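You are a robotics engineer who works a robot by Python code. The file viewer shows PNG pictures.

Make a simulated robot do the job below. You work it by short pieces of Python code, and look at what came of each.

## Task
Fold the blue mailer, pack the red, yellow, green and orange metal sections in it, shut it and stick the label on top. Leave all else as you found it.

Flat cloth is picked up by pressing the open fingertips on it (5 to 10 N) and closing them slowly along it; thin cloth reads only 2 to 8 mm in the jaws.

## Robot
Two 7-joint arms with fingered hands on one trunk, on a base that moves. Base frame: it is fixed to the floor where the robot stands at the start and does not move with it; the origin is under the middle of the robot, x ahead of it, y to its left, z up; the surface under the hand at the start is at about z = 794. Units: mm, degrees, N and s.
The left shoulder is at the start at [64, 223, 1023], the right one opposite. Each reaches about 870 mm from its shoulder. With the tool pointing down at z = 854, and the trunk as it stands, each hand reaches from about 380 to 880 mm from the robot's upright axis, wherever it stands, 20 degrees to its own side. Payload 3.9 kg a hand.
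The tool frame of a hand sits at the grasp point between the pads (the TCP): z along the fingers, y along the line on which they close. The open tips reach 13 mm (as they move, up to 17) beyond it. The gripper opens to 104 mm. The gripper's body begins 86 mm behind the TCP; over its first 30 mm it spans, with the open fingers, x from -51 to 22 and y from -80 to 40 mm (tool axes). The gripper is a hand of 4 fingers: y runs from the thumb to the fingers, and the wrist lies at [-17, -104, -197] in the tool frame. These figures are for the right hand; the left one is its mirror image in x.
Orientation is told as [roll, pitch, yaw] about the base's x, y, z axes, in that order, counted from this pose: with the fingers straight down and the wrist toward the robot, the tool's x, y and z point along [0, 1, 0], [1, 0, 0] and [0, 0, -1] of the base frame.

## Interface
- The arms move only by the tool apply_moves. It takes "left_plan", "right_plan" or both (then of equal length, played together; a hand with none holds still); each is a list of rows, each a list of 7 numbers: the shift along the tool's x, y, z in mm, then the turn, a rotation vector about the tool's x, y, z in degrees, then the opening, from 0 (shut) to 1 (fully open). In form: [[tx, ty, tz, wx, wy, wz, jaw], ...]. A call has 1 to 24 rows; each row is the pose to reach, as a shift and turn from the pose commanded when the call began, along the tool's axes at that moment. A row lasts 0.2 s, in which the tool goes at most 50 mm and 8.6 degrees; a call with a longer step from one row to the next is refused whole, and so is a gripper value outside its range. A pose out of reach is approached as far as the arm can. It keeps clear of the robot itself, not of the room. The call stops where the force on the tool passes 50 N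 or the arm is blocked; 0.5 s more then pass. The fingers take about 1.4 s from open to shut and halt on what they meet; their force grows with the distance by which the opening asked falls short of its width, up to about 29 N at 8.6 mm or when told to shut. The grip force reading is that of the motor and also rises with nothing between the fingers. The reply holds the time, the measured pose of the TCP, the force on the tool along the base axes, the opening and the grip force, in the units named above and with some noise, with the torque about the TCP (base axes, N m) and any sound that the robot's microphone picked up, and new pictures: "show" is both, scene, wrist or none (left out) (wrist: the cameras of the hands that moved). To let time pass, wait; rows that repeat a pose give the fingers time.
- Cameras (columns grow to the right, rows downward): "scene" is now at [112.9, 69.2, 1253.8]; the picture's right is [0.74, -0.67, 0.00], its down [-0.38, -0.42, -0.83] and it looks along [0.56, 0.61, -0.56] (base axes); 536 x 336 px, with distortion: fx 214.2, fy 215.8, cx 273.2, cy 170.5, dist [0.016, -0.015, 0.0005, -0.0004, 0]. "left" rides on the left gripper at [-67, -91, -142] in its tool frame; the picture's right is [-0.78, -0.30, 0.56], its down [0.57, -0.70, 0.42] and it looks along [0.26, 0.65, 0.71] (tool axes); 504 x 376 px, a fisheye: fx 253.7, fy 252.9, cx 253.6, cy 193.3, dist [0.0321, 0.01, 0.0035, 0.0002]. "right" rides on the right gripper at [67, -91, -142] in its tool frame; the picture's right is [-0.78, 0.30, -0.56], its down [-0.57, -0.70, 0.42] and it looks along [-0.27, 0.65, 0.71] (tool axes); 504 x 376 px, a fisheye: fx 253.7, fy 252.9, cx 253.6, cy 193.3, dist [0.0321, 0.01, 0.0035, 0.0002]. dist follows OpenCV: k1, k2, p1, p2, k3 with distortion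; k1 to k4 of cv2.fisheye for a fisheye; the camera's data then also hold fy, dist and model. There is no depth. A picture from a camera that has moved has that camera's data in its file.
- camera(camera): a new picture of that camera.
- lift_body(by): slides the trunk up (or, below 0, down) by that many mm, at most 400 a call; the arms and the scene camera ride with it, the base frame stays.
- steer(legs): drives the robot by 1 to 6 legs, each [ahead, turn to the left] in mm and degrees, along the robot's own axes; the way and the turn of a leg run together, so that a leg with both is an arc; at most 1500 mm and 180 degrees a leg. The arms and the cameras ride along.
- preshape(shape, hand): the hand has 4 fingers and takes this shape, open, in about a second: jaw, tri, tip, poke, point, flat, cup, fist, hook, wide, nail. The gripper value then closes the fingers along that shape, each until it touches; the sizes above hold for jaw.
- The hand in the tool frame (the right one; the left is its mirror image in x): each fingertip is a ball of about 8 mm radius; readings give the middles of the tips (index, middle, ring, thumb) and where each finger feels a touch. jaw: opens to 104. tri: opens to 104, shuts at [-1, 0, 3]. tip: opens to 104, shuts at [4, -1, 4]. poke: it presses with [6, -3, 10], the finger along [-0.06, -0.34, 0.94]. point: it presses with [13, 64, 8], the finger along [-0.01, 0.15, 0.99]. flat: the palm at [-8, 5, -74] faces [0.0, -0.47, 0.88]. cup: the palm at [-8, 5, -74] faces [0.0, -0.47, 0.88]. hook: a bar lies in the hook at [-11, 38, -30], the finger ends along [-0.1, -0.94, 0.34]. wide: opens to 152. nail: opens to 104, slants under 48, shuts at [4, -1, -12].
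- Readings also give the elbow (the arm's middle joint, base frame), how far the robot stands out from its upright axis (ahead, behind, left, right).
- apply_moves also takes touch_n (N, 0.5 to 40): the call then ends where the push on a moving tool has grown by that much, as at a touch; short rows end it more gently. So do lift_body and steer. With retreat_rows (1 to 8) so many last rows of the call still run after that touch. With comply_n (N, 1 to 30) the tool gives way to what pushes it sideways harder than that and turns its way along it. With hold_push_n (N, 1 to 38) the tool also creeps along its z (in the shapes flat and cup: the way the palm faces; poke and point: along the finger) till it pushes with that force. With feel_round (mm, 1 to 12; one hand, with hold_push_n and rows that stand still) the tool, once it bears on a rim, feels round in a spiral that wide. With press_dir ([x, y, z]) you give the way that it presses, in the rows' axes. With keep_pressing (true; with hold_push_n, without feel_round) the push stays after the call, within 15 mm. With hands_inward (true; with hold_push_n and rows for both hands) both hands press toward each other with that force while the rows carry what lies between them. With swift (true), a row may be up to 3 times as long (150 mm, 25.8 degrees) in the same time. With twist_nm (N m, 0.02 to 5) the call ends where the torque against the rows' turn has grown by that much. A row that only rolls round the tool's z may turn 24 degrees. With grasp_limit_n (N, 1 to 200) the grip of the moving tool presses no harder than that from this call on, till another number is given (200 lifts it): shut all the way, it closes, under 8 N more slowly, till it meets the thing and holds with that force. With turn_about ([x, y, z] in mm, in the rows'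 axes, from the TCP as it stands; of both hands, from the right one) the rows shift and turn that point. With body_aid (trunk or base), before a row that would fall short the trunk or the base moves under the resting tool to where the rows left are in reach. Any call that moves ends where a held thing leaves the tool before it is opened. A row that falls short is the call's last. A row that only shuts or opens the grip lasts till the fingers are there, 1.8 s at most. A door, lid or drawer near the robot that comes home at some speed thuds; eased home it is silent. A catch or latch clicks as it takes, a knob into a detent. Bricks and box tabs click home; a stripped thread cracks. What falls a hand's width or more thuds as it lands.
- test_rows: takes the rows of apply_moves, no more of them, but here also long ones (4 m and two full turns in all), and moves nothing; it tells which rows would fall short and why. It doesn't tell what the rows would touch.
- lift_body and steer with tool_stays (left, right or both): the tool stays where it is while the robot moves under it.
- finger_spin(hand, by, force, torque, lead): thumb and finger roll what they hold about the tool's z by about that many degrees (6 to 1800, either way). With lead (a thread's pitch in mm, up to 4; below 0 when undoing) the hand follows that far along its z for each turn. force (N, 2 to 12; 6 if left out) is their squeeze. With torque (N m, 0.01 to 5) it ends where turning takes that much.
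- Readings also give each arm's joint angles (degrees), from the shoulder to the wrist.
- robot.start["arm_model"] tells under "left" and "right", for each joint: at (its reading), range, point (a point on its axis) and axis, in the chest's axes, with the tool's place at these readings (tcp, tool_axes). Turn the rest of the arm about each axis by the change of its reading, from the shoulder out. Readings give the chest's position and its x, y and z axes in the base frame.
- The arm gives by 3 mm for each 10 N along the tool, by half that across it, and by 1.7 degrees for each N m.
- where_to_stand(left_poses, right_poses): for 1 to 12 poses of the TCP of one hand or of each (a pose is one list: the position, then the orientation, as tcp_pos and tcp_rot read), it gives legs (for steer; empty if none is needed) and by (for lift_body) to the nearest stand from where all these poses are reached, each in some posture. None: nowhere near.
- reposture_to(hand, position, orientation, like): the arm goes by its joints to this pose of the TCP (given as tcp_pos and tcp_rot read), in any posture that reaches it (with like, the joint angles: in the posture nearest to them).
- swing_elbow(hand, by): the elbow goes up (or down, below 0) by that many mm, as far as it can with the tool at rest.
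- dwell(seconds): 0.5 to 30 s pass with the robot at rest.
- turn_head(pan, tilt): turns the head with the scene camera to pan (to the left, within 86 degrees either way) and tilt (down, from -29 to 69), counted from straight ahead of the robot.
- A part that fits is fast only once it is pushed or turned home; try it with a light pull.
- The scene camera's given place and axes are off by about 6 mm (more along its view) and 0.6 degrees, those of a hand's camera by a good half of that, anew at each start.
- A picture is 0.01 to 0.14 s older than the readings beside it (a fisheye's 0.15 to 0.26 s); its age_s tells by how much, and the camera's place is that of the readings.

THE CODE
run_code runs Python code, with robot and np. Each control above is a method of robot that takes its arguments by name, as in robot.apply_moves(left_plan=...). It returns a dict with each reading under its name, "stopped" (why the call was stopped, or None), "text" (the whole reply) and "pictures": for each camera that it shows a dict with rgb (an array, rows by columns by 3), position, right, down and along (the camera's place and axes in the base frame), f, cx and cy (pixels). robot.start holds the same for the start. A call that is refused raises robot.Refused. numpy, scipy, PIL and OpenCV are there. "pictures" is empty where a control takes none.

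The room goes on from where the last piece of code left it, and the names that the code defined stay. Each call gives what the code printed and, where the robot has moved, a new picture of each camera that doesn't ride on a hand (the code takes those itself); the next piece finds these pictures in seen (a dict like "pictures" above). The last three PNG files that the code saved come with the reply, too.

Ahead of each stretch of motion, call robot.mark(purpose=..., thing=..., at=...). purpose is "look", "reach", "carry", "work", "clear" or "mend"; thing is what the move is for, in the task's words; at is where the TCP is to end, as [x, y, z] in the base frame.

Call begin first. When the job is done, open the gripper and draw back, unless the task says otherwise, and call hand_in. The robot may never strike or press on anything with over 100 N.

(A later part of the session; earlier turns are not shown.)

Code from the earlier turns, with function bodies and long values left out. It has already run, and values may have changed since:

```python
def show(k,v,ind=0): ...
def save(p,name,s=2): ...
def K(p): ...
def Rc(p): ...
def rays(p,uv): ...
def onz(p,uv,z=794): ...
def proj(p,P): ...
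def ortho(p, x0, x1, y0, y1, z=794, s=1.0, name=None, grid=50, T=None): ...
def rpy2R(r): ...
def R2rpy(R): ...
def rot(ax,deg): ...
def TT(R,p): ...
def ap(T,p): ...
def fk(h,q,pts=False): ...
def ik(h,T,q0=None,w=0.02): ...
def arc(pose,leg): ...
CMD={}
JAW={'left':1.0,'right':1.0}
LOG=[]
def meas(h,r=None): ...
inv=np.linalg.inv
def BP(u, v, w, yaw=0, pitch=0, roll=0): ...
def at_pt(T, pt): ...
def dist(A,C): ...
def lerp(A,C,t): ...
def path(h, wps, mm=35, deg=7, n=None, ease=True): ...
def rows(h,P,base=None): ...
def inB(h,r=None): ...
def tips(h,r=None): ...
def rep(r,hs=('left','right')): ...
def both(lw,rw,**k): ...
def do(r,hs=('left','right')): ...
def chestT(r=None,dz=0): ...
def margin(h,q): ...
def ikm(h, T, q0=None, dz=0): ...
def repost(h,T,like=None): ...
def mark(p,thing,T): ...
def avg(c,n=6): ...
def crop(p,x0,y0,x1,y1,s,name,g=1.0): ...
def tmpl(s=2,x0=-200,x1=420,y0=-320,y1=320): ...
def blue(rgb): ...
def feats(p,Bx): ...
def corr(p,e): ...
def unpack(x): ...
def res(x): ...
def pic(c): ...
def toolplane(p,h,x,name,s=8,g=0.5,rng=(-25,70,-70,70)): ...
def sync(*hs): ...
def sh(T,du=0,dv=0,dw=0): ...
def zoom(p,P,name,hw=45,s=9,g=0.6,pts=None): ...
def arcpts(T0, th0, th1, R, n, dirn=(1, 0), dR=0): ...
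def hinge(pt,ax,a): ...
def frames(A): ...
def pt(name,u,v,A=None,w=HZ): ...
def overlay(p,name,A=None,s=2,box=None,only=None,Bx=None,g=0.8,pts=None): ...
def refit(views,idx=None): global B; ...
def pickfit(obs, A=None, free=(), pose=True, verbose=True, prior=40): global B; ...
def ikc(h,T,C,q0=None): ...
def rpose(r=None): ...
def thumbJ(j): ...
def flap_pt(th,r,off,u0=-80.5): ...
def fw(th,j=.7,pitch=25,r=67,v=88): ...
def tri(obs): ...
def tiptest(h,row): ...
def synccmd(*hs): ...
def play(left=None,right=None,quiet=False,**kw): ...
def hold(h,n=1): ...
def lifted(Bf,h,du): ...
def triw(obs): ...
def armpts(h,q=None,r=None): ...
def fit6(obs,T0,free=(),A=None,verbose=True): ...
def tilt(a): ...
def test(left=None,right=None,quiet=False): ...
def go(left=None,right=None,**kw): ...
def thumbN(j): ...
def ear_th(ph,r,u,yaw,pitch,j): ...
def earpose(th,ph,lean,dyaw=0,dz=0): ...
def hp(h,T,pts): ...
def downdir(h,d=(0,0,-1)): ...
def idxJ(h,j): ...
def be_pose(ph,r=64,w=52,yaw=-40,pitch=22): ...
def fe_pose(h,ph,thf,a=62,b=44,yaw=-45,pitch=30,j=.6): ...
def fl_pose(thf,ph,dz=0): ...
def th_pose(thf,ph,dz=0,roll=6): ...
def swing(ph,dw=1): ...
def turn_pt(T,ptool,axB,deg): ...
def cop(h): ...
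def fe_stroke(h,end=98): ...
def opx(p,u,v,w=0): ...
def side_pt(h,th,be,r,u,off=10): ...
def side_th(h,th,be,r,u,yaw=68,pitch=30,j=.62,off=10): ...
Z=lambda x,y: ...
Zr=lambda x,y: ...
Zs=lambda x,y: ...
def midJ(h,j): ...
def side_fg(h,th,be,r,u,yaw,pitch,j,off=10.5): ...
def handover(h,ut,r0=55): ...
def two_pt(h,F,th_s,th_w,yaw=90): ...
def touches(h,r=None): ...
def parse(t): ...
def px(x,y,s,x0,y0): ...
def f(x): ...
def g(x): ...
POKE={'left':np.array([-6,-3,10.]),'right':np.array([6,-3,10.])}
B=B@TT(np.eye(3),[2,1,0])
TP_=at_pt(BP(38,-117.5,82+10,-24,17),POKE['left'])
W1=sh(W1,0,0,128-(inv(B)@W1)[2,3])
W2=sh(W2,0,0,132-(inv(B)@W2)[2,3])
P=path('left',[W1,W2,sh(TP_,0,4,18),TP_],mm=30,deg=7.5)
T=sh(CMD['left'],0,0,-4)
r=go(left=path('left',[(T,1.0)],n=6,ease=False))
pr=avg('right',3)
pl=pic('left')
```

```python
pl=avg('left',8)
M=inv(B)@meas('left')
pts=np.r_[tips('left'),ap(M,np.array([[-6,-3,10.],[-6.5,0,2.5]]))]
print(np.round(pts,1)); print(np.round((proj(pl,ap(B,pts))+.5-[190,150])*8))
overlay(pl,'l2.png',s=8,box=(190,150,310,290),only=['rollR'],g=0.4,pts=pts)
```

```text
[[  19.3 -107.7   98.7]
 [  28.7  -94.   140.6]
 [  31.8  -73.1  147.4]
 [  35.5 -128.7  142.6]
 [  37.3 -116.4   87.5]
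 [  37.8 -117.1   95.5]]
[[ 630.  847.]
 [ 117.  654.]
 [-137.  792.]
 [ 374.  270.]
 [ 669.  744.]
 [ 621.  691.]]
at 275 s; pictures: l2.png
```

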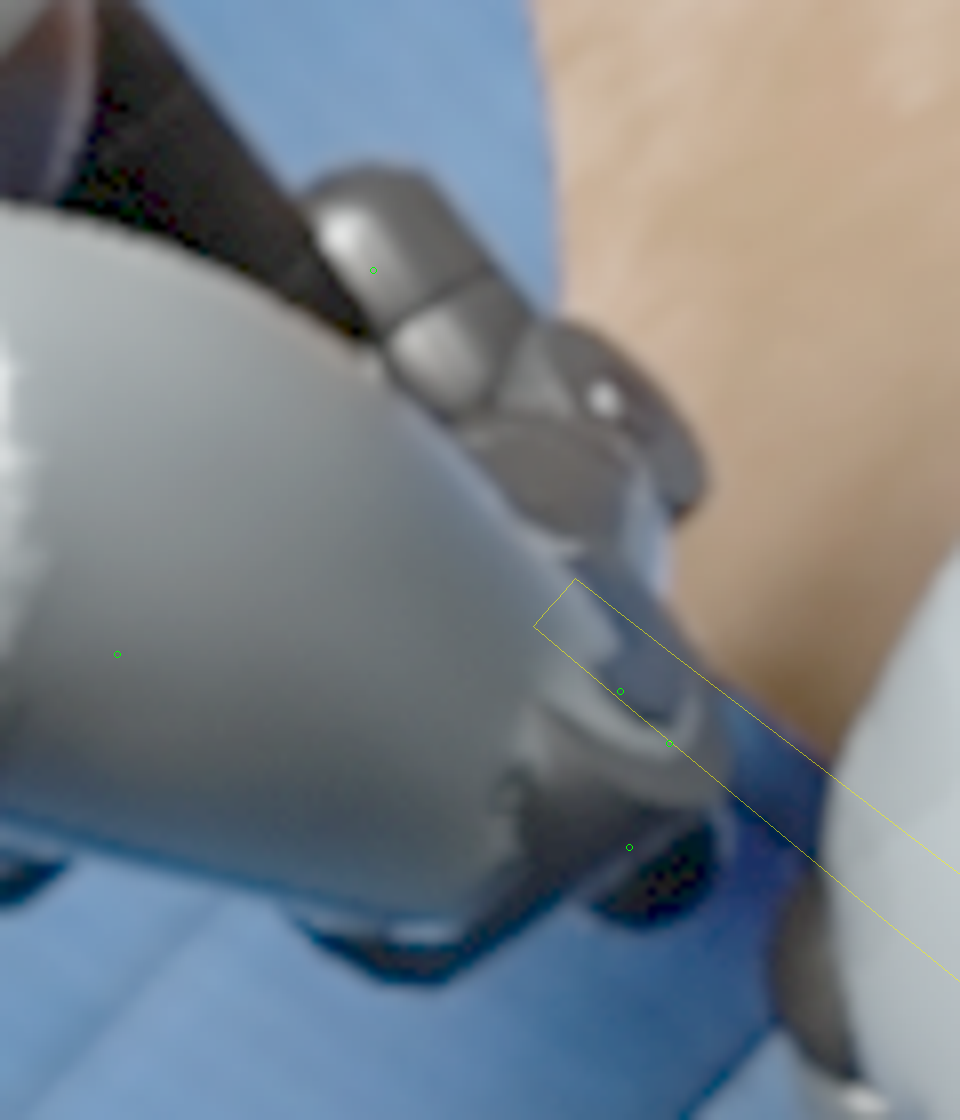

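```python
T=sh(CMD['left'],0,-2,-11)
mark('work','blue mailer: press the right wall top down till the tabs click',T)
r=go(left=path('left',[(T,1.0)],n=4,ease=False),touch_n=3); rep(r,('right',)); print(r['left_fingertips'],tips('left'),touches('left'),touches('right'))
```

```text
t 276.2 stopped: None
  > right_touch: [[8.7, 5.2, 2.4], [-11.5, 7.7, 2.1], [-30.3, 8.8, -0.1], [0.2, -4.3, 4.0]]
  > left joints allow a turn about the tool's z of: [290.0, -30.0]
  left B [  40.6 -112.4   86.1] [ -0.2 -17.1 -24.1] F [ 0.1 -0.3  0.3] M [0. 0. 0.] w 0.0 gf 0.2 err [2.1 0.3] q [  3  13 -38 114 -11 -59  28]
t 276.2 stopped: None
  > right_touch: [[8.7, 5.2, 2.4], [-11.5, 7.7, 2.1], [-30.3, 8.8, -0.1], [0.2, -4.3, 4.0]]
  > left joints allow a turn about the tool's z of: [290.0, -30.0]
  right B [ -37.9 -120.    14.9] [ -8.1 -13.5  88. ] F [-0.2 -0.   4.8] M [-16.   6.   0.] w 12.4 gf 10.1 err [2.5 0.1] q [  76   50 -117  106   33    9   23]
[[-5.5, -18.8, -6.6], [10.7, -3.7, -45.9], [31.0, -7.1, -54.1], [-18.1, 16.4, -41.7]] [[  20.2 -109.2   86.9]
 [  29.5  -95.5  128.8]
 [  32.7  -74.7  135.6]
 [  36.3 -130.2  130.8]] [] [(0, array([ -45.9, -113.8,   12.6])), (1, array([ -25.9, -112.8,   16.2])), (2, array([  -7.6, -113.5,   21.2])), (3, array([ -37.6, -123.3,   10. ]))]
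at 276 s; pictures: scene
```

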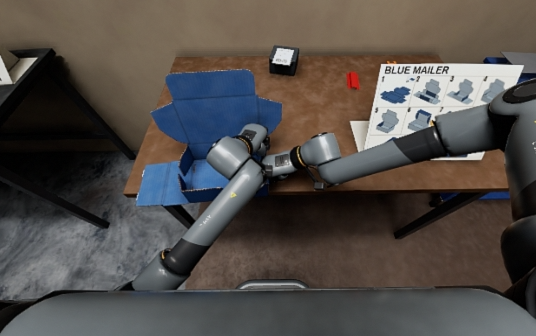

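```python
T0=CMD['left']
P=path('left',[sh(T0,1,0,6),sh(T0,6,-7.5,6),sh(T0,6,-7.5,3)],n=4,ease=False)
r=go(left=P); print(tips('left')[0],touches('left'))
r=play(left=hold('left',10),hold_push_n=25,press_dir=downdir('left')); rep(r,('right',)); print(r['left_fingertips'],tips('left')[0],touches('left'),touches('right'))
pl=avg('left',4)
overlay(pl,'l2.png',s=5,box=(230,180,450,376),only=['sideR','rollR','front'],g=0.45,pts=tips('left')[:1])
```

```text
t 277.5 stopped: None
  > left_touch: [[-2.9, -15.9, 3.1], -, -, -]
  > right_touch: [[7.7, 5.7, 2.6], [-11.1, 7.1, 1.5], [-30.7, 9.0, 0.0], [-0.5, -2.9, 2.2]]
  > left joints allow a turn about the tool's z of: [260.0, -30.0]
  left B [  47.4 -120.5   90.6] [ -0.2 -17.1 -24.1] F [-0.8  0.4  3.9] M [2. 7. 3.] w 0.0 gf 0.0 err [1.4 0.3] q [  5  12 -38 113 -11 -60  28]
[  28.6 -118.4   90.2] [(0, array([  33.1, -117.3,   82.9]))]
t 279.7 stopped: None
  > left_mean force: [0.38, 0.22, 21.24]
  > left_touch: [[-1.0, -13.6, 4.8], -, -, -]
  > right_mean force: [1.91, 0.79, 3.48]
  > right_touch: [[8.1, 7.4, 2.2], [-12.0, 7.9, 2.7], [-30.7, 9.0, 0.0], [0.3, -5.2, 4.0]]
  > left joints allow a turn about the tool's z of: [270.0, -30.0]
  left B [  49.3 -123.5   91.4] [ -0.2 -18.1 -24. ] F [ 7.8 -2.6 24.3] M [ 6. 19.  3.] w 0.0 gf 0.1 err [16.2  1.1] q [  5  12 -38 112 -11 -58  29]
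t 279.7 stopped: None
  > left_mean force: [0.38, 0.22, 21.24]
  > left_touch: [[-1.0, -13.6, 4.8], -, -, -]
  > right_mean force: [1.91, 0.79, 3.48]
  > right_touch: [[8.1, 7.4, 2.2], [-12.0, 7.9, 2.7], [-30.7, 9.0, 0.0], [0.3, -5.2, 4.0]]
  > left joints allow a turn about the tool's z of: [270.0, -30.0]
  right B [ -38.  -120.1   14.9] [ -8.2 -13.4  88. ] F [1.8 1.5 4.8] M [-25.  -4.   3.] w 11.8 gf 10.4 err [2.4 0.2] q [  76   50 -117  105   33    9   23]
[[-5.0, -15.9, -4.3], [10.7, -3.7, -45.9], [31.0, -7.1, -54.1], [-18.1, 16.4, -41.7]] [  32.3 -121.4   90.5] [(0, array([  38.5, -119.8,   82.6]))] [(0, array([ -45.5, -111.9,   13.3])), (1, array([ -25.5, -112.7,   15.8])), (2, array([  -7.4, -113.5,   21.2])), (3, array([ -37.9, -124.3,    9.8]))]
at 280 s; pictures: scene, l2.png
```

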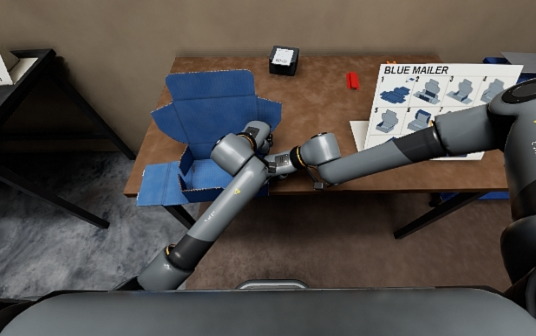

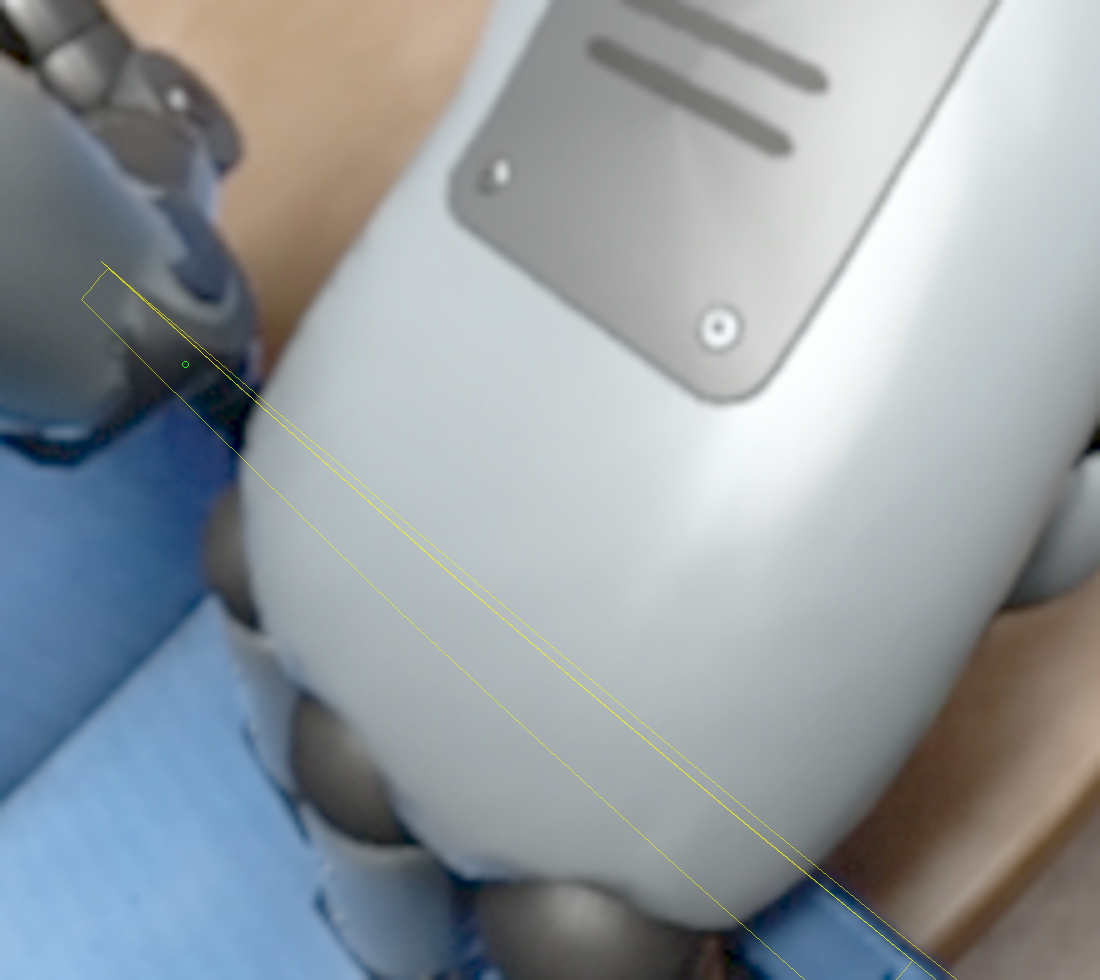

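```python
r=play(right=hold('right',5),grasp_limit_n=200); rep(r,('left',)); print(r['left_fingertips'],tips('left')[0],touches('left'),touches('right'),tips('right'))
pr=avg('right',6)
crop(pr,260,120,320,190,14,'r2.png',0.5)
```

```text
t 281.0 stopped: None
  > left_mean force: [9.36, 0.59, 24.67]
  > left_touch: [[-0.8, -15.3, 4.2], -, -, -]
  > right_mean force: [0.56, 0.94, 4.26]
  > right_touch: [[7.6, 7.6, 2.0], [-11.0, 8.0, 3.5], [-31.2, 9.0, 0.3], [-0.8, -1.9, 0.8]]
  > right joints allow a turn about the tool's z of: [80.0, -80.0]
  right B [ -38.2 -120.4   14.6] [ -8.2 -13.2  88.2] F [1.  0.6 4.9] M [-27.   1.   4.] w 9.7 gf 29.4 err [2.  0.4] q [  76   50 -118  106   33    9   23]
t 281.0 stopped: None
  > left_mean force: [9.36, 0.59, 24.67]
  > left_touch: [[-0.8, -15.3, 4.2], -, -, -]
  > right_mean force: [0.56, 0.94, 4.26]
  > right_touch: [[7.6, 7.6, 2.0], [-11.0, 8.0, 3.5], [-31.2, 9.0, 0.3], [-0.8, -1.9, 0.8]]
  > right joints allow a turn about the tool's z of: [80.0, -80.0]
  left B [  49.6 -123.5   89.5] [ -0.2 -18.1 -24. ] F [ 7.  -3.1 25.3] M [10. 25. -1.] w 0.0 gf 0.1 err [14.3  1.1] q [  5  12 -38 112 -11 -58  29]
[[-5.3, -15.6, -5.3], [10.7, -3.7, -45.9], [31.0, -7.1, -54.1], [-18.1, 16.4, -41.7]] [  32.3 -121.7   89.7] [(0, array([  37.1, -118.9,   80.7]))] [(0, array([ -45.1, -112.1,   13.3])), (1, array([ -26.5, -112.6,   14.6])), (2, array([  -7. , -113.6,   20.7])), (3, array([ -37.3, -122.1,   13.5]))] [[ -45.  -106.8   13.1]
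 [ -26.7 -108.1   15. ]
 [  -6.7 -108.3   21.2]
 [ -38.5 -128.    12.5]]
at 281 s; pictures: scene, r2.png
```

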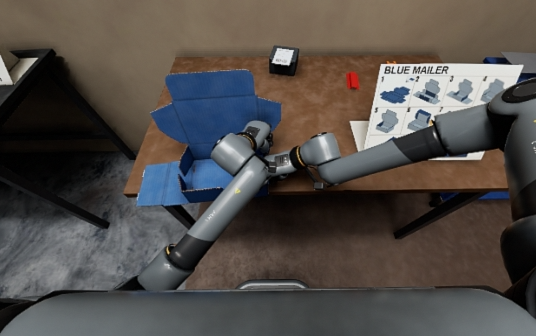

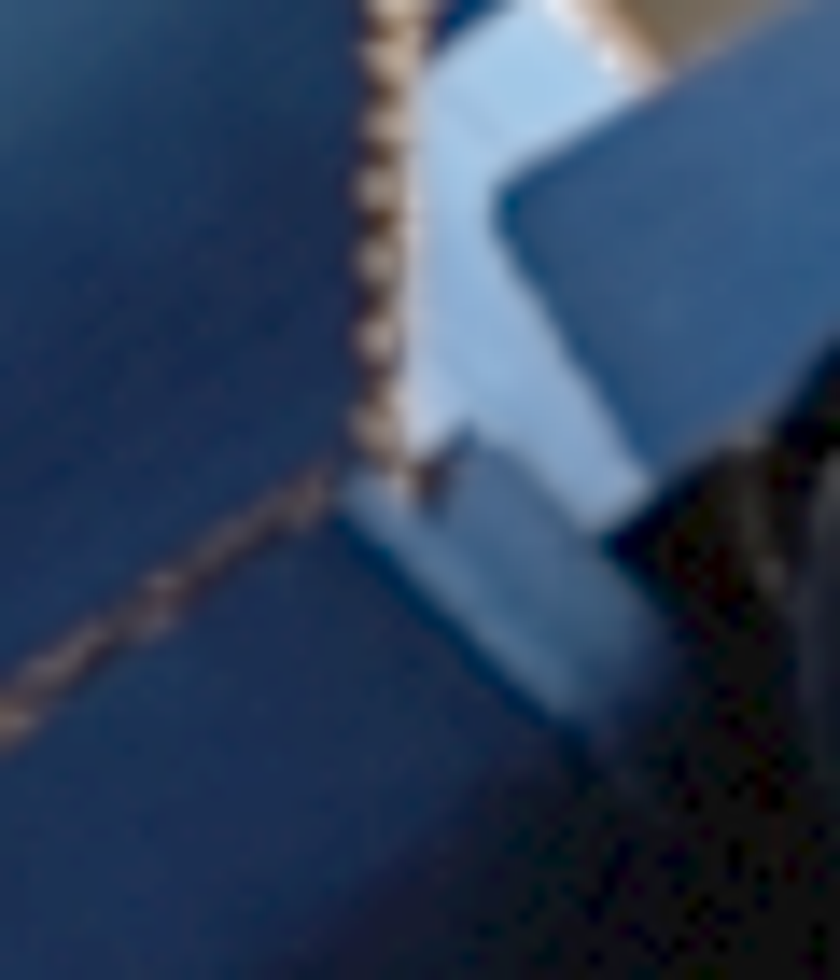

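```python
print([l for t in LOG for l in t.split('\n') if 'sound' in l.lower() or 'click' in l.lower() or 'hear' in l.lower()])
r=robot.camera(camera='left'); print(r['text'][:1500])
def avgtouch(n=12):
    acc={}
    for k in range(n):
        r=robot.test_rows(left_plan=[[0,0,0,0,0,0,JAW['left']]])
        for h in ('left','right'):
            for i,p in touches(h,r): acc.setdefault((h,i),[]).append(p)
            acc.setdefault((h,'tcp'),[]).append(inB(h,r)[0])
            for i,p in enumerate(tips(h,r)): acc.setdefault((h,'tip%d'%i),[]).append(p)
    for k,v in acc.items(): print(k,len(v),np.round(np.mean(v,0),1),np.round(np.std(v,0),1))
avgtouch()
```

```text
[]
taken
Traceback (most recent call last):
  File "code108", line 13, in <module>
    avgtouch()
    ~~~~~~~~^^
  File "code108", line 10, in avgtouch
    acc.setdefault((h,'tcp'),[]).append(inB(h,r)[0])
                                        ~~~^^^^^
  File "code7", line 40, in inB
    M=inv(B)@meas(h,r); return M[:3,3],R2rpy(M[:3,:3])
             ~~~~^^^^^
  File "code7", line 5, in meas
    r=r or S['r']; return TT(rpy2R(r[h+'_tcp_rot']),r[h+'_tcp_pos'])
                                   ~^^^^^^^^^^^^^^
KeyError: 'left_tcp_rot'
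at 281 s; pictures: scene
```

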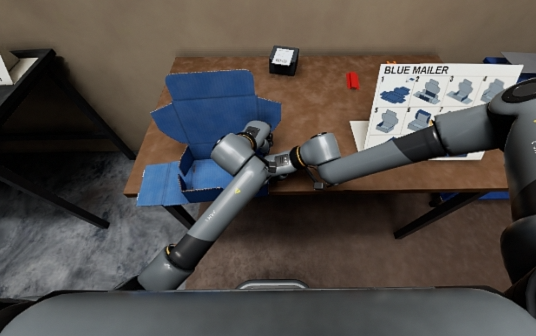

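```python
for t in LOG:
    d=parse(t)
    for h in ('left','right'):
        if h+'_finger_force' in d and float(d[h+'_finger_force'])>4:
            ft=np.array(eval(d[h+'_fingertips']))
            print(d['clock'],h,d[h+'_shape'],'w',d[h+'_grip_width'],'gf',d[h+'_finger_force'],'y',ft[:,1],'z',ft[:,2],d.get(h+'_touch'))
```

```text
71.5 left jaw w 0.0 gf 28.6 y [ 4.1  5.   3.7 -9.6] z [4.3 2.2 1.5 2.5] [[-7.7, -0.6, 4.6], [12.0, -1.7, 4.5], [30.7, -1.0, 3.3], [0.0, -3.7, 1.9]]
76.4 left jaw w 0.0 gf 29.0 y [ 4.8  4.3  0.9 -8.3] z [5.5 3.  0.5 2. ] [[-8.9, 1.5, 5.1], [10.3, -2.4, 2.8], [28.1, -3.8, 0.0], [-0.3, -3.1, 1.8]]
78.8 left jaw w 0.0 gf 28.9 y [ 4.8  4.7  1.3 -8.8] z [5.5 1.7 0.2 1.5] [[-7.5, 0.9, 4.7], [9.9, -1.9, 2.4], [28.9, -4.2, 0.6], [-0.5, -3.1, 2.4]]
80.4 left jaw w 0.0 gf 28.9 y [ 4.8  4.6  1.3 -8.8] z [5.5 3.  0.2 1.5] [[-7.3, 0.7, 4.8], [10.7, -1.7, 2.5], [29.0, -4.1, -0.1], [0.9, -3.5, 2.0]]
82.8 left jaw w 0.0 gf 28.7 y [ 4.8  4.6  0.8 -8.8] z [ 5.5  3.  -0.7  1.5] [[-8.1, 1.0, 4.5], [10.2, -2.2, 2.8], [29.3, -5.3, 0.7], [1.7, -2.7, 2.3]]
97.0 right nail w 4.0 gf 29.2 y [  5.4  -2.5  -4.1 -10.3] z [-15.6 -57.3 -65.  -13.5] [[11.1, -0.8, -9.4], -, -, [-1.6, -3.4, -8.6]]
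102.6 right nail w 1.7 gf 22.2 y [ 6.7 -2.5 -4.1 -8.9] z [-13.3 -58.2 -64.5 -14.2] [[11.5, -0.6, -6.4], -, -, [-4.5, -3.2, -7.3]]
107.8 right nail w 3.1 gf 22.3 y [  4.6  -2.5  -4.1 -10.9] z [-13.2 -58.2 -64.5 -12.8] [[11.1, -1.5, -8.0], -, -, [-0.9, -5.5, -7.7]]
113.2 right nail w 3.2 gf 28.9 y [ 3.9 -2.5 -4.1 -9.6] z [-14.7 -58.2 -64.5 -13.9] [[2.0, -1.0, -9.3], -, -, [3.3, -5.0, -13.2]]
114.7 right nail w 5.3 gf 29.2 y [ 3.9 -2.5 -4.1 -9.6] z [-16.  -58.2 -64.5 -13.9] [[3.7, -1.0, -11.2], -, -, [3.2, -5.0, -14.2]]
121.1 right nail w 6.0 gf 29.0 y [  4.   -2.5  -4.1 -10.4] z [-16.8 -58.2 -64.5 -14.5] [[3.1, -1.4, -11.9], -, -, [3.6, -5.2, -14.0]]
130.7 right nail w 4.0 gf 28.7 y [  3.5  -2.5  -4.1 -10.4] z [-16.2 -58.2 -64.5 -14.5] [[2.7, -1.4, -11.0], -, -, [3.1, -5.6, -14.7]]
135.0 right nail w 2.7 gf 28.9 y [ 5.6 -2.5 -4.1 -8.4] z [-15.5 -58.2 -64.5 -15.5] [[7.7, 0.1, -9.2], -, -, [2.0, -4.5, -14.1]]
137.6 right nail w 3.4 gf 29.0 y [ 5.6 -2.5 -4.1 -8.4] z [-15.5 -58.2 -64.5 -15.5] [[7.3, -0.9, -8.8], -, -, [1.7, -3.9, -14.3]]
143.4 right nail w 5.1 gf 29.0 y [ 5.6 -2.5 -4.1 -8.9] z [-15.5 -58.2 -64.5 -14.7] [[7.9, -0.4, -9.1], -, -, [2.6, -4.2, -14.4]]
147.4 right nail w 5.3 gf 28.9 y [ 3.9 -2.5 -4.1 -9.9] z [-14.7 -58.2 -64.5 -14.7] [[5.6, -0.6, -9.8], [-12.0, -2.2, -31.3], -, [2.7, -3.7, -15.0]]
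149.0 right nail w 5.3 gf 29.3 y [ 3.9 -2.5 -4.1 -9.9] z [-14.7 -58.2 -64.5 -14.7] [[4.7, -0.4, -10.4], [-11.4, -2.7, -30.8], -, [1.2, -3.8, -14.9]]
149.9 right nail w 5.3 gf 29.1 y [ 3.9 -2.5 -4.1 -9.9] z [-14.7 -58.2 -64.5 -14.7] [[5.1, -0.5, -9.7], [-11.9, -2.3, -30.8], -, [1.6, -3.8, -15.1]]
154.2 right nail w 5.8 gf 28.9 y [ 3.  -2.5 -4.1 -9.9] z [-16.  -58.2 -64.5 -14.7] [[4.7, -1.2, -9.9], [-11.7, -1.7, -31.0], -, [3.9, -6.0, -14.8]]
158.1 right nail w 5.8 gf 28.4 y [ 3.  -2.5 -4.1 -9.9] z [-16.  -58.2 -64.5 -14.7] [[5.2, -0.7, -9.4], [-11.7, -1.9, -31.0], -, [2.9, -4.8, -15.0]]
160.0 right nail w 6.0 gf 28.8 y [ 3.  -2.5 -4.1 -9.9] z [-16.  -58.2 -64.5 -14.7] [[3.6, -1.2, -9.5], [-12.5, -1.8, -31.0], -, [2.7, -5.5, -15.3]]
161.8 right nail w 6.0 gf 29.4 y [ 3.  -2.5 -4.1 -9.9] z [-16.  -58.2 -64.5 -14.7] [[2.5, -0.6, -10.1], [-11.8, -2.3, -31.9], -, [1.9, -5.4, -14.8]]
164.9 right nail w 6.0 gf 28.9 y [ 3.  -2.5 -4.1 -9.9] z [-16.  -58.2 -64.5 -14.7] [[3.0, -0.9, -9.9], [-11.6, -2.1, -30.4], -, [3.3, -5.6, -15.3]]
166.4 right nail w 6.0 gf 28.8 y [ 3.  -2.5 -4.1 -9.9] z [-16.  -58.2 -64.5 -14.7] [[2.9, -1.1, -10.0], [-11.6, -2.1, -31.2], -, [3.0, -4.7, -15.7]]
167.7 right nail w 6.0 gf 28.6 y [ 3.  -2.5 -4.1 -9.9] z [-16.  -58.2 -64.5 -14.7] [[3.4, -0.5, -9.7], [-12.3, -1.7, -31.3], -, [2.5, -4.9, -15.1]]
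217.8 right jaw w 39.8 gf 8.7 y [ 25.6  28.2  24.4 -27.6] z [3.  3.7 1.1 1.6] [[9.9, 21.0, 8.0], [-11.4, 26.1, 11.8], [-33.8, 21.6, 8.4], [-0.3, -20.1, 3.2]]
220.1 right jaw w 29.0 gf 12.5 y [ 19.8  21.7  20.5 -17.1] z [ 4.   2.9 -0.3  0.9] [[8.3, 13.7, 3.8], -, -, [-0.7, -10.9, 2.1]]
222.8 right jaw w 10.9 gf 28.8 y [11.  10.8 12.  -9.1] z [ 2.3  1.5 -0.2  0.6] [[7.9, 5.9, 2.3], [-11.4, 5.7, 1.8], [-30.0, 5.8, -1.4], [-0.8, -3.9, 1.7]]
224.6 right jaw w 10.8 gf 29.4 y [  9.2  10.2  11.5 -10.3] z [ 2.2  1.6 -1.   1.4] [[8.4, 5.1, 1.7], [-11.0, 4.8, 2.3], [-29.4, 5.3, -1.4], [-1.4, -5.3, 0.6]]
226.3 right jaw w 12.1 gf 8.0 y [ 10.6  11.8  10.8 -10.6] z [ 2.8  2.1 -0.1  2. ] [[8.3, 5.4, 3.6], [-10.9, 5.1, 3.2], [-30.4, 4.8, -0.5], [-0.1, -4.1, 0.6]]
229.8 right jaw w 13.0 gf 9.7 y [ 13.7  13.1  12.  -10.4] z [2.7 2.8 0.7 2.1] [[7.5, 6.7, 1.4], [-11.4, 5.9, 1.3], [-29.6, 6.0, -1.3], [0.6, -4.8, 3.4]]
231.8 right jaw w 12.2 gf 9.7 y [12.3 11.7 11.1 -9.9] z [2.5 3.3 0.3 2.3] [[10.8, 21.8, -61.1], [-11.4, 4.8, 0.6], [-34.6, 22.2, -69.4], [-0.7, -4.4, 4.0]]
233.4 right jaw w 10.7 gf 29.2 y [11.  11.3 11.1 -9.9] z [3.2 1.9 0.3 0.4] [[7.9, 6.1, 1.8], [-13.3, 5.5, 6.3], [-33.9, 7.7, 5.7], [0.7, -4.8, 1.3]]
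235.1 right jaw w 10.8 gf 5.3 y [ 11.6  12.8  14.3 -12.6] z [3.1 4.5 0.8 2.1] [[11.1, 21.9, -59.6], [-11.6, 5.7, 2.2], [-30.7, 7.9, -0.1], [0.3, -4.8, 4.3]]
237.2 right jaw w 12.1 gf 5.9 y [ 11.6  12.8  14.3 -10.3] z [3.1 4.5 0.8 0. ] [[10.8, 21.1, -63.3], [-12.2, 6.7, 2.2], [-31.2, 10.0, -0.8], [2.7, -9.1, 8.5]]
238.6 right jaw w 10.5 gf 29.1 y [ 10.2  12.   14.3 -10.3] z [2.7 2.5 0.8 0.8] [[10.3, 22.0, -63.5], [-11.1, 7.1, 2.2], [-32.1, 10.0, -0.7], [1.6, -5.6, 3.9]]
239.7 right jaw w 10.2 gf 10.4 y [11.9 13.1 14.3 -9.4] z [3.  3.4 0.8 1.6] [[6.9, 4.4, 2.4], [-11.7, 6.4, 2.0], [-30.4, 8.4, -0.7], [1.0, -5.0, 4.4]]
240.9 right jaw w 10.3 gf 10.1 y [12.7 13.1 15.4 -9.1] z [ 3.4  3.4 -0.1  1.6] [[8.8, 5.9, 2.1], [-11.6, 7.2, 2.3], [-30.9, 8.7, -0.7], [0.3, -4.7, 3.5]]
241.8 right jaw w 10.3 gf 9.6 y [12.7 13.1 15.  -9.1] z [3.4 3.4 1.2 1.6] [[8.1, 6.1, 1.7], [-11.7, 6.8, 2.1], [-30.8, 9.5, -0.8], [0.6, -4.9, 4.0]]
244.7 right jaw w 10.3 gf 10.7 y [12.7 13.1 15.  -9.1] z [3.4 3.4 1.2 1.6] [[8.6, 5.4, 2.2], [-11.4, 6.0, 2.0], [-31.0, 8.6, -0.9], [1.0, -4.5, 5.2]]
274.9 right jaw w 12.4 gf 9.8 y [12.7 14.1 15.  -9. ] z [3.4 4.6 1.2 1.3] [[7.6, 5.6, 2.1], [-11.3, 6.4, 1.2], [-30.7, 9.0, -0.3], [0.6, -4.4, 2.6]]
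276.2 right jaw w 12.4 gf 10.1 y [12.7 14.1 15.  -9. ] z [3.4 4.6 1.2 1.3] [[8.7, 5.2, 2.4], [-11.5, 7.7, 2.1], [-30.3, 8.8, -0.1], [0.2, -4.3, 4.0]]
277.5 right jaw w 12.4 gf 10.1 y [12.7 14.1 15.  -9. ] z [3.4 4.6 1.2 1.3] [[7.7, 5.7, 2.6], [-11.1, 7.1, 1.5], [-30.7, 9.0, 0.0], [-0.5, -2.9, 2.2]]
279.7 right jaw w 11.8 gf 10.4 y [12.7 14.1 15.  -9. ] z [3.4 4.6 1.2 1.3] [[8.1, 7.4, 2.2], [-12.0, 7.9, 2.7], [-30.7, 9.0, 0.0], [0.3, -5.2, 4.0]]
281.0 right jaw w 9.7 gf 29.4 y [12.7 12.4 14.3 -7.9] z [3.4 4.  1.  0.3] [[7.6, 7.6, 2.0], [-11.0, 8.0, 3.5], [-31.2, 9.0, 0.3], [-0.8, -1.9, 0.8]]
at 281 s; pictures: none, as the robot has not moved
```

```python
r=play(right=hold('right',1),grasp_limit_n=5,quiet=True)
T0=CMD['left']; print(np.round((inv(B)@T0)[:3,3],1))
P=path('left',[sh(T0,0,0,11),sh(T0,0,3,12),sh(T0,0,3,8)],n=3,ease=False)
r=go(left=P,quiet=True); print(tips('left')[0],touches('left'),r['left_ft_force'])
r=play(left=hold('left',8),hold_push_n=36,press_dir=downdir('left')); rep(r,('right',)); print(r['left_fingertips'],tips('left')[0],touches('left'),touches('right'),r['right_fingertips'])
pr=avg('right',6)
crop(pr,260,120,320,190,14,'r2.png',0.5)
```

```text
[  46.9 -121.5   75.5]
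[  30.6 -120.4   89.9] [(0, array([  35.1, -117.9,   81.8]))] [4.7, -2.8, 10.4]
t 284.6 stopped: None
  > left_mean force: [2.53, -2.44, 31.14]
  > left_touch: [[-0.7, -16.4, 2.4], -, -, -]
  > right_mean force: [1.59, 2.21, 3.51]
  > right_touch: [[10.7, 22.8, -64.4], [-12.0, 7.1, 2.8], [-30.2, 8.6, 0.1], [2.1, -7.3, 7.4]]
  > left joints allow a turn about the tool's z of: [290.0, -30.0]
  left B [  49.5 -123.9   89.6] [ -0.3 -18.3 -24.1] F [ 9.9 -6.2 34.1] M [12. 37.  3.] w 0.0 gf 0.0 err [22.8  1.3] q [  4  12 -38 112 -11 -58  28]
t 284.6 stopped: None
  > left_mean force: [2.53, -2.44, 31.14]
  > left_touch: [[-0.7, -16.4, 2.4], -, -, -]
  > right_mean force: [1.59, 2.21, 3.51]
  > right_touch: [[10.7, 22.8, -64.4], [-12.0, 7.1, 2.8], [-30.2, 8.6, 0.1], [2.1, -7.3, 7.4]]
  > left joints allow a turn about the tool's z of: [290.0, -30.0]
  right B [ -38.6 -121.3   15.3] [ -8.1 -13.5  88. ] F [1.1 1.4 3.4] M [-25.   1.   4.] w 11.7 gf 5.1 err [2.3 0.1] q [  76   50 -117  105   33    9   23]
[[-5.3, -16.9, -5.9], [10.7, -3.7, -45.9], [31.0, -7.1, -54.1], [-18.1, 16.4, -41.7]] [  31.  -121.3   89.9] [(0, array([  35.7, -118.4,   82.1]))] [(0, array([ -58. , -113. ,   81.1])), (1, array([ -26.1, -114.6,   15.9])), (2, array([  -8.4, -115. ,   21.3])), (3, array([ -39.8, -126.6,    6.2]))] [[8.4, 13.4, 3.1], [-11.4, 13.6, 5.6], [-31.6, 15.2, 0.7], [0.3, -9.7, 1.4]]
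at 285 s; pictures: scene, r2.png
```

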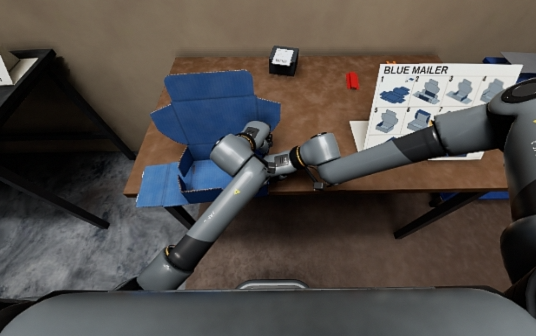

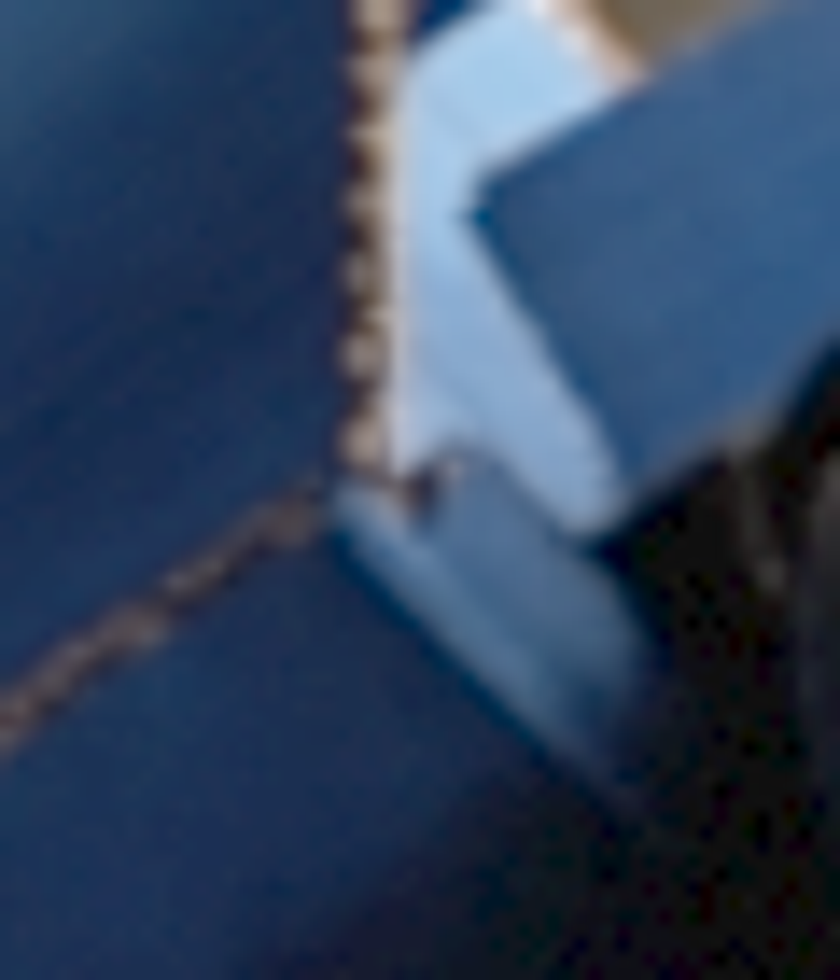

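```python
T0=CMD['left']; print(np.round((inv(B)@T0)[:3,3],1))
TLu=BP(47,-119,93,-24,17)
r=go(left=path('left',[(TLu,1.0)],n=3,ease=False),quiet=True); print(tips('left')[0],touches('left'),r['left_ft_force'])
TR=BP(-38,-117.5,17,88,11,-8)
r=go(right=path('right',[(TR,0.24)],n=3,ease=False),grasp_limit_n=200); print(touches('right'),tips('right'),r['right_fingertips'])
pr=avg('right',6)
crop(pr,260,120,320,190,14,'r2.png',0.5)
```

```text
[  46.1 -118.3   67.8]
[  26.  -113.5   93.8] [] [0.2, -0.4, 0.3]
t 286.8 stopped: None
  > right_touch: [[9.4, 11.9, 3.1], [-10.9, 12.0, 2.8], -, [2.7, -15.3, 9.7]]
  > right joints allow a turn about the tool's z of: [80.0, -60.0]
  right B [ -37.  -116.    17.1] [ -8.2 -11.2  88.2] F [0.5 0.2 1.8] M [ 0.  1. -2.] w 23.1 gf 0.1 err [1.8 0.3] q [  78   49 -119  106   33    7   24]
[(0, array([ -45.4, -103.2,   15.1])), (1, array([ -25.4, -104.4,   18.2])), (3, array([ -38.7, -129. ,    4.3]))] [[ -44.5  -96.    16.8]
 [ -24.7  -97.1   17.7]
 [  -5.6  -97.2   24.5]
 [ -37.6 -130.1   12.9]] [[8.7, 19.3, 2.9], [-11.1, 19.0, 4.8], [-30.9, 20.9, 1.0], [0.4, -14.7, 1.3]]
at 287 s; pictures: scene, r2.png
```

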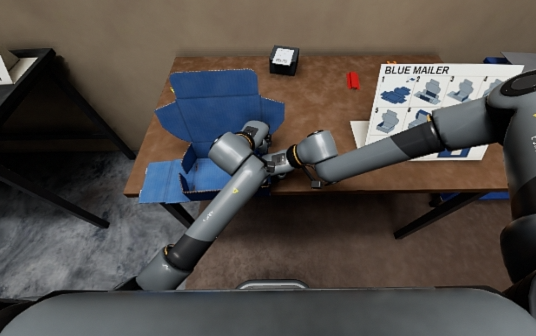

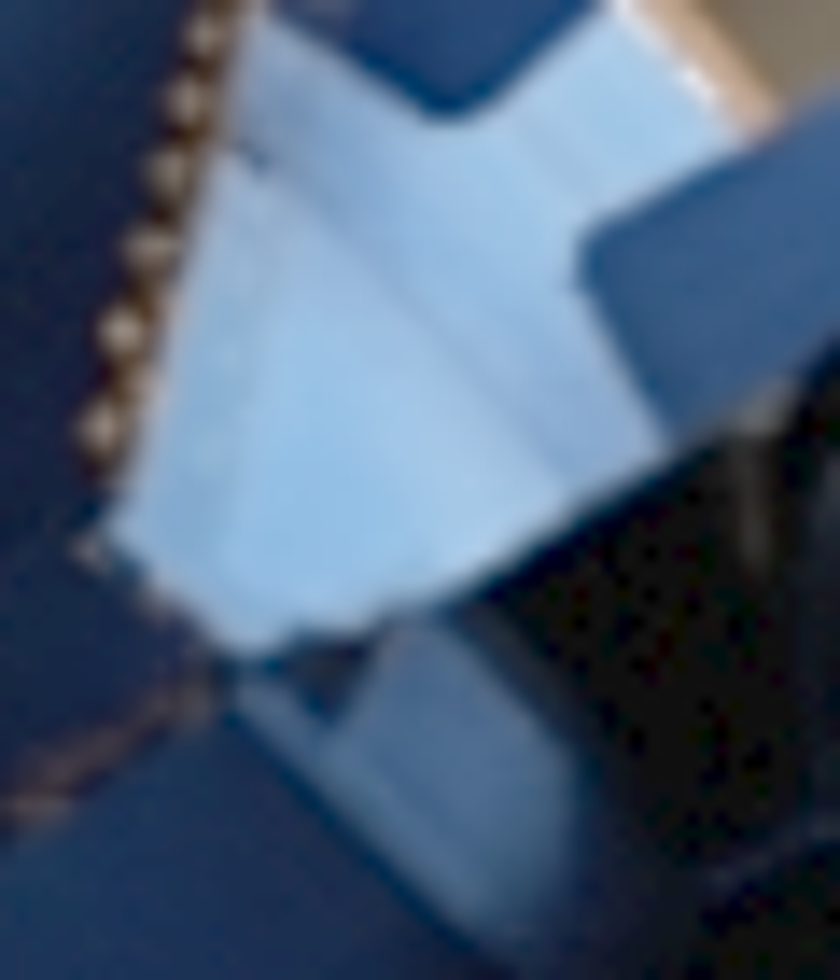

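```python
PK=np.array([-5.5,-18.8,-6.6])
TV=at_pt(BP(30,-117,97,-82,40),PK)
cam=ap(inv(B)@TV,np.array([[-67,-91,-142.],[17,-104,-197],[51,42,-60],[51,30,-12],[-24,42,-60],[-24,-56,-60]])); print(np.round(cam))
W=[at_pt(BP(29,-115,97+2,y,p),PK) for y,p in [(-38,23),(-53,29),(-68,35)]]+[TV]
mark('look','blue mailer: back tab of the right inner wall',TV)
P=path('left',W,deg=7.5); r=go(left=P); rep(r,('right',)); print(tips('left')[0],touches('left'),touches('right'))
pl=avg('left',10); crop(pl,0,0,504,376,2,'l.png',0.5)
c=proj(pl,ap(B,np.array([42,-112,5.])))[0].astype(int); print(c)
bx=(c[0]-60,c[1]-50,c[0]+60,min(376,c[1]+50))
crop(pl,*bx,8,'l2.png',0.45)
overlay(pl,'l3.png',s=8,box=bx,only=['inR','base','back'],g=0.45)
```

```text
[[ -51.   15.  154.]
 [  26.   72.  188.]
 [  88. -121.  177.]
 [  91. -143.  133.]
 [  13. -132.  177.]
 [   3.  -57.  114.]]
t 290.4 stopped: None
  > right_touch: [[9.3, 12.8, 4.5], -, [-30.5, 12.1, 1.0], [3.2, -16.7, 10.5]]
  > left joints allow a turn about the tool's z of: [160.0, -20.0]
  left B [  37.7 -135.4  105.2] [  0.3 -39.8 -82.1] F [-0.  -0.1  0.1] M [-0.  1.  0.] w 0.0 gf 0.0 err [1.4 0.3] q [ 25  46 -38 103 115 -37 -67]
t 290.4 stopped: None
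  > right_touch: [[9.3, 12.8, 4.5], -, [-30.5, 12.1, 1.0], [3.2, -16.7, 10.5]]
  > left joints allow a turn about the tool's z of: [160.0, -20.0]
  right B [ -36.2 -116.    18.5] [ -8.2 -11.1  88.2] F [-0.   1.8  2.9] M [-5.  5.  2.] w 23.6 gf 0.6 err [2.8 0.2] q [  79   49 -119  106   33    7   24]
[  29.7 -123.5   98.7] [] [(0, array([ -44.3, -102.1,   15.3])), (2, array([  -5.5, -105.8,   24.1])), (3, array([ -38.3, -130.3,    4.6]))]
[324 344]
at 290 s; pictures: scene, l.png, l2.png, l3.png
```

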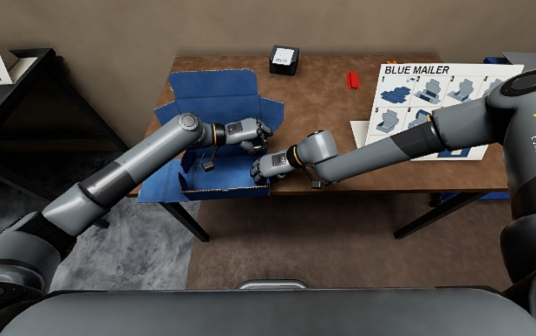

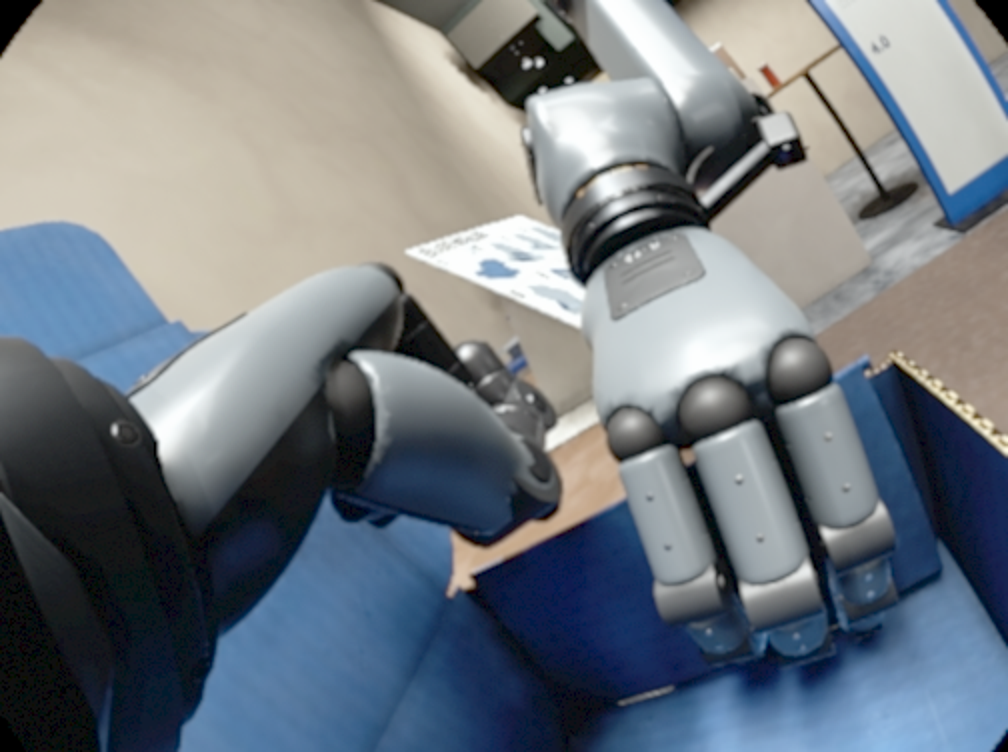

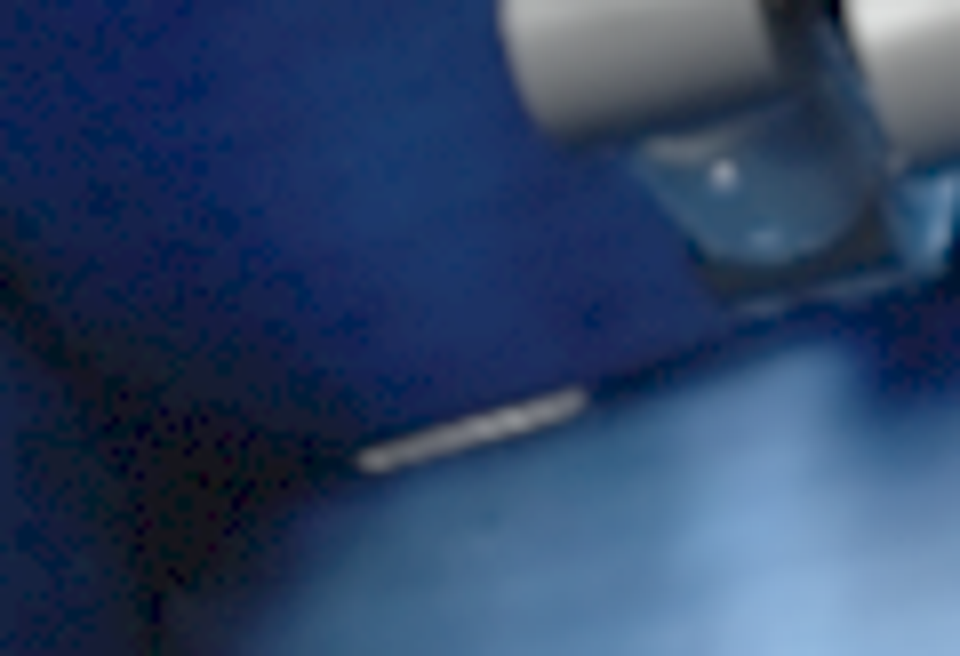

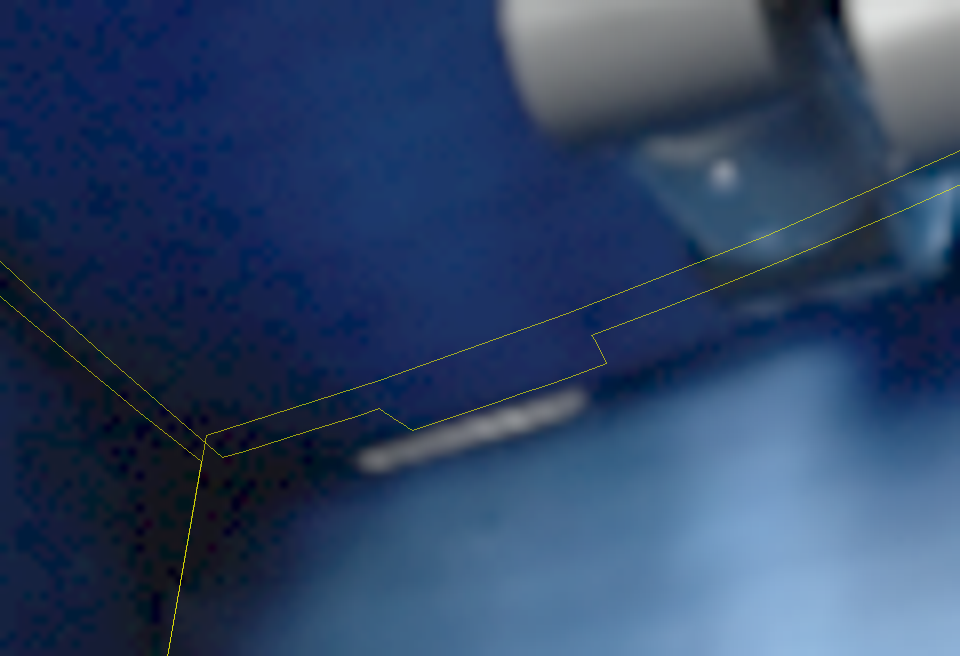

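```python
def ray(p,q):
    a=onz(p,np.array([q]),700)[0] if False else None
    o=np.array(p['position']); P_=np.array(onz(p,q,700.)).reshape(3); oB=ap(inv(B),o); d=ap(inv(B),P_)-oB; return oB,d/np.linalg.norm(d)
def onB(p,q,ax,val):
    o,d=ray(p,q); return o+d*(val-o[ax])/d[ax]
for q in [(372,462),(575,400)]:
    q=px(*q,8,bx[0],bx[1]); print(np.round(onB(pl,q,2,4.5),1),np.round(onB(pl,q,1,-103),1))
pl0=pl
TR=BP(-38,-120.5,18,88,9,-8)
mark('mend','blue mailer: right inner wall, tabs not yet in',TR)
r=go(right=path('right',[(TR,0.0)],n=5,ease=False),grasp_limit_n=12); print(touches('right'),tips('right'),r['right_fingertips'])
pl=avg('left',10); crop(pl,0,0,504,376,2,'l.png',0.5)
crop(pl,*bx,8,'l2.png',0.45)
overlay(pl,'l3.png',s=8,box=bx,only=['inR','base','back'],g=0.45)
```

```text
[  55.5 -110.1    4.5] [  49.8 -103.    12.8]
[  32.1 -109.5    4.5] [  28.  -103.    12.1]
t 292.5 stopped: None
  > right_touch: [[8.6, 6.5, 2.9], [-10.4, 7.5, 2.7], -, [0.2, -3.0, 3.8]]
  > right joints allow a turn about the tool's z of: [160.0, -70.0]
  right B [ -38.6 -118.5   19.3] [-7.9 -9.1 88.1] F [0.1 0.9 0.3] M [-2.  3.  3.] w 11.7 gf 8.2 err [2.4 0.2] q [  81   49 -120  107   33    5   26]
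[(0, array([ -46.5, -111.2,   16.3])), (1, array([ -27.7, -111.3,   19.2])), (3, array([ -38.4, -120.9,   15.1]))] [[ -45.2 -104.6   17.1]
 [ -26.8 -105.5   20.1]
 [  -7.  -104.9   25.6]
 [ -39.4 -128.    16.7]] [[7.6, 13.2, 3.3], [-11.1, 13.4, 2.9], [-31.4, 15.5, 0.4], [0.6, -9.8, 1.0]]
at 293 s; pictures: scene, l.png, l2.png, l3.png
```

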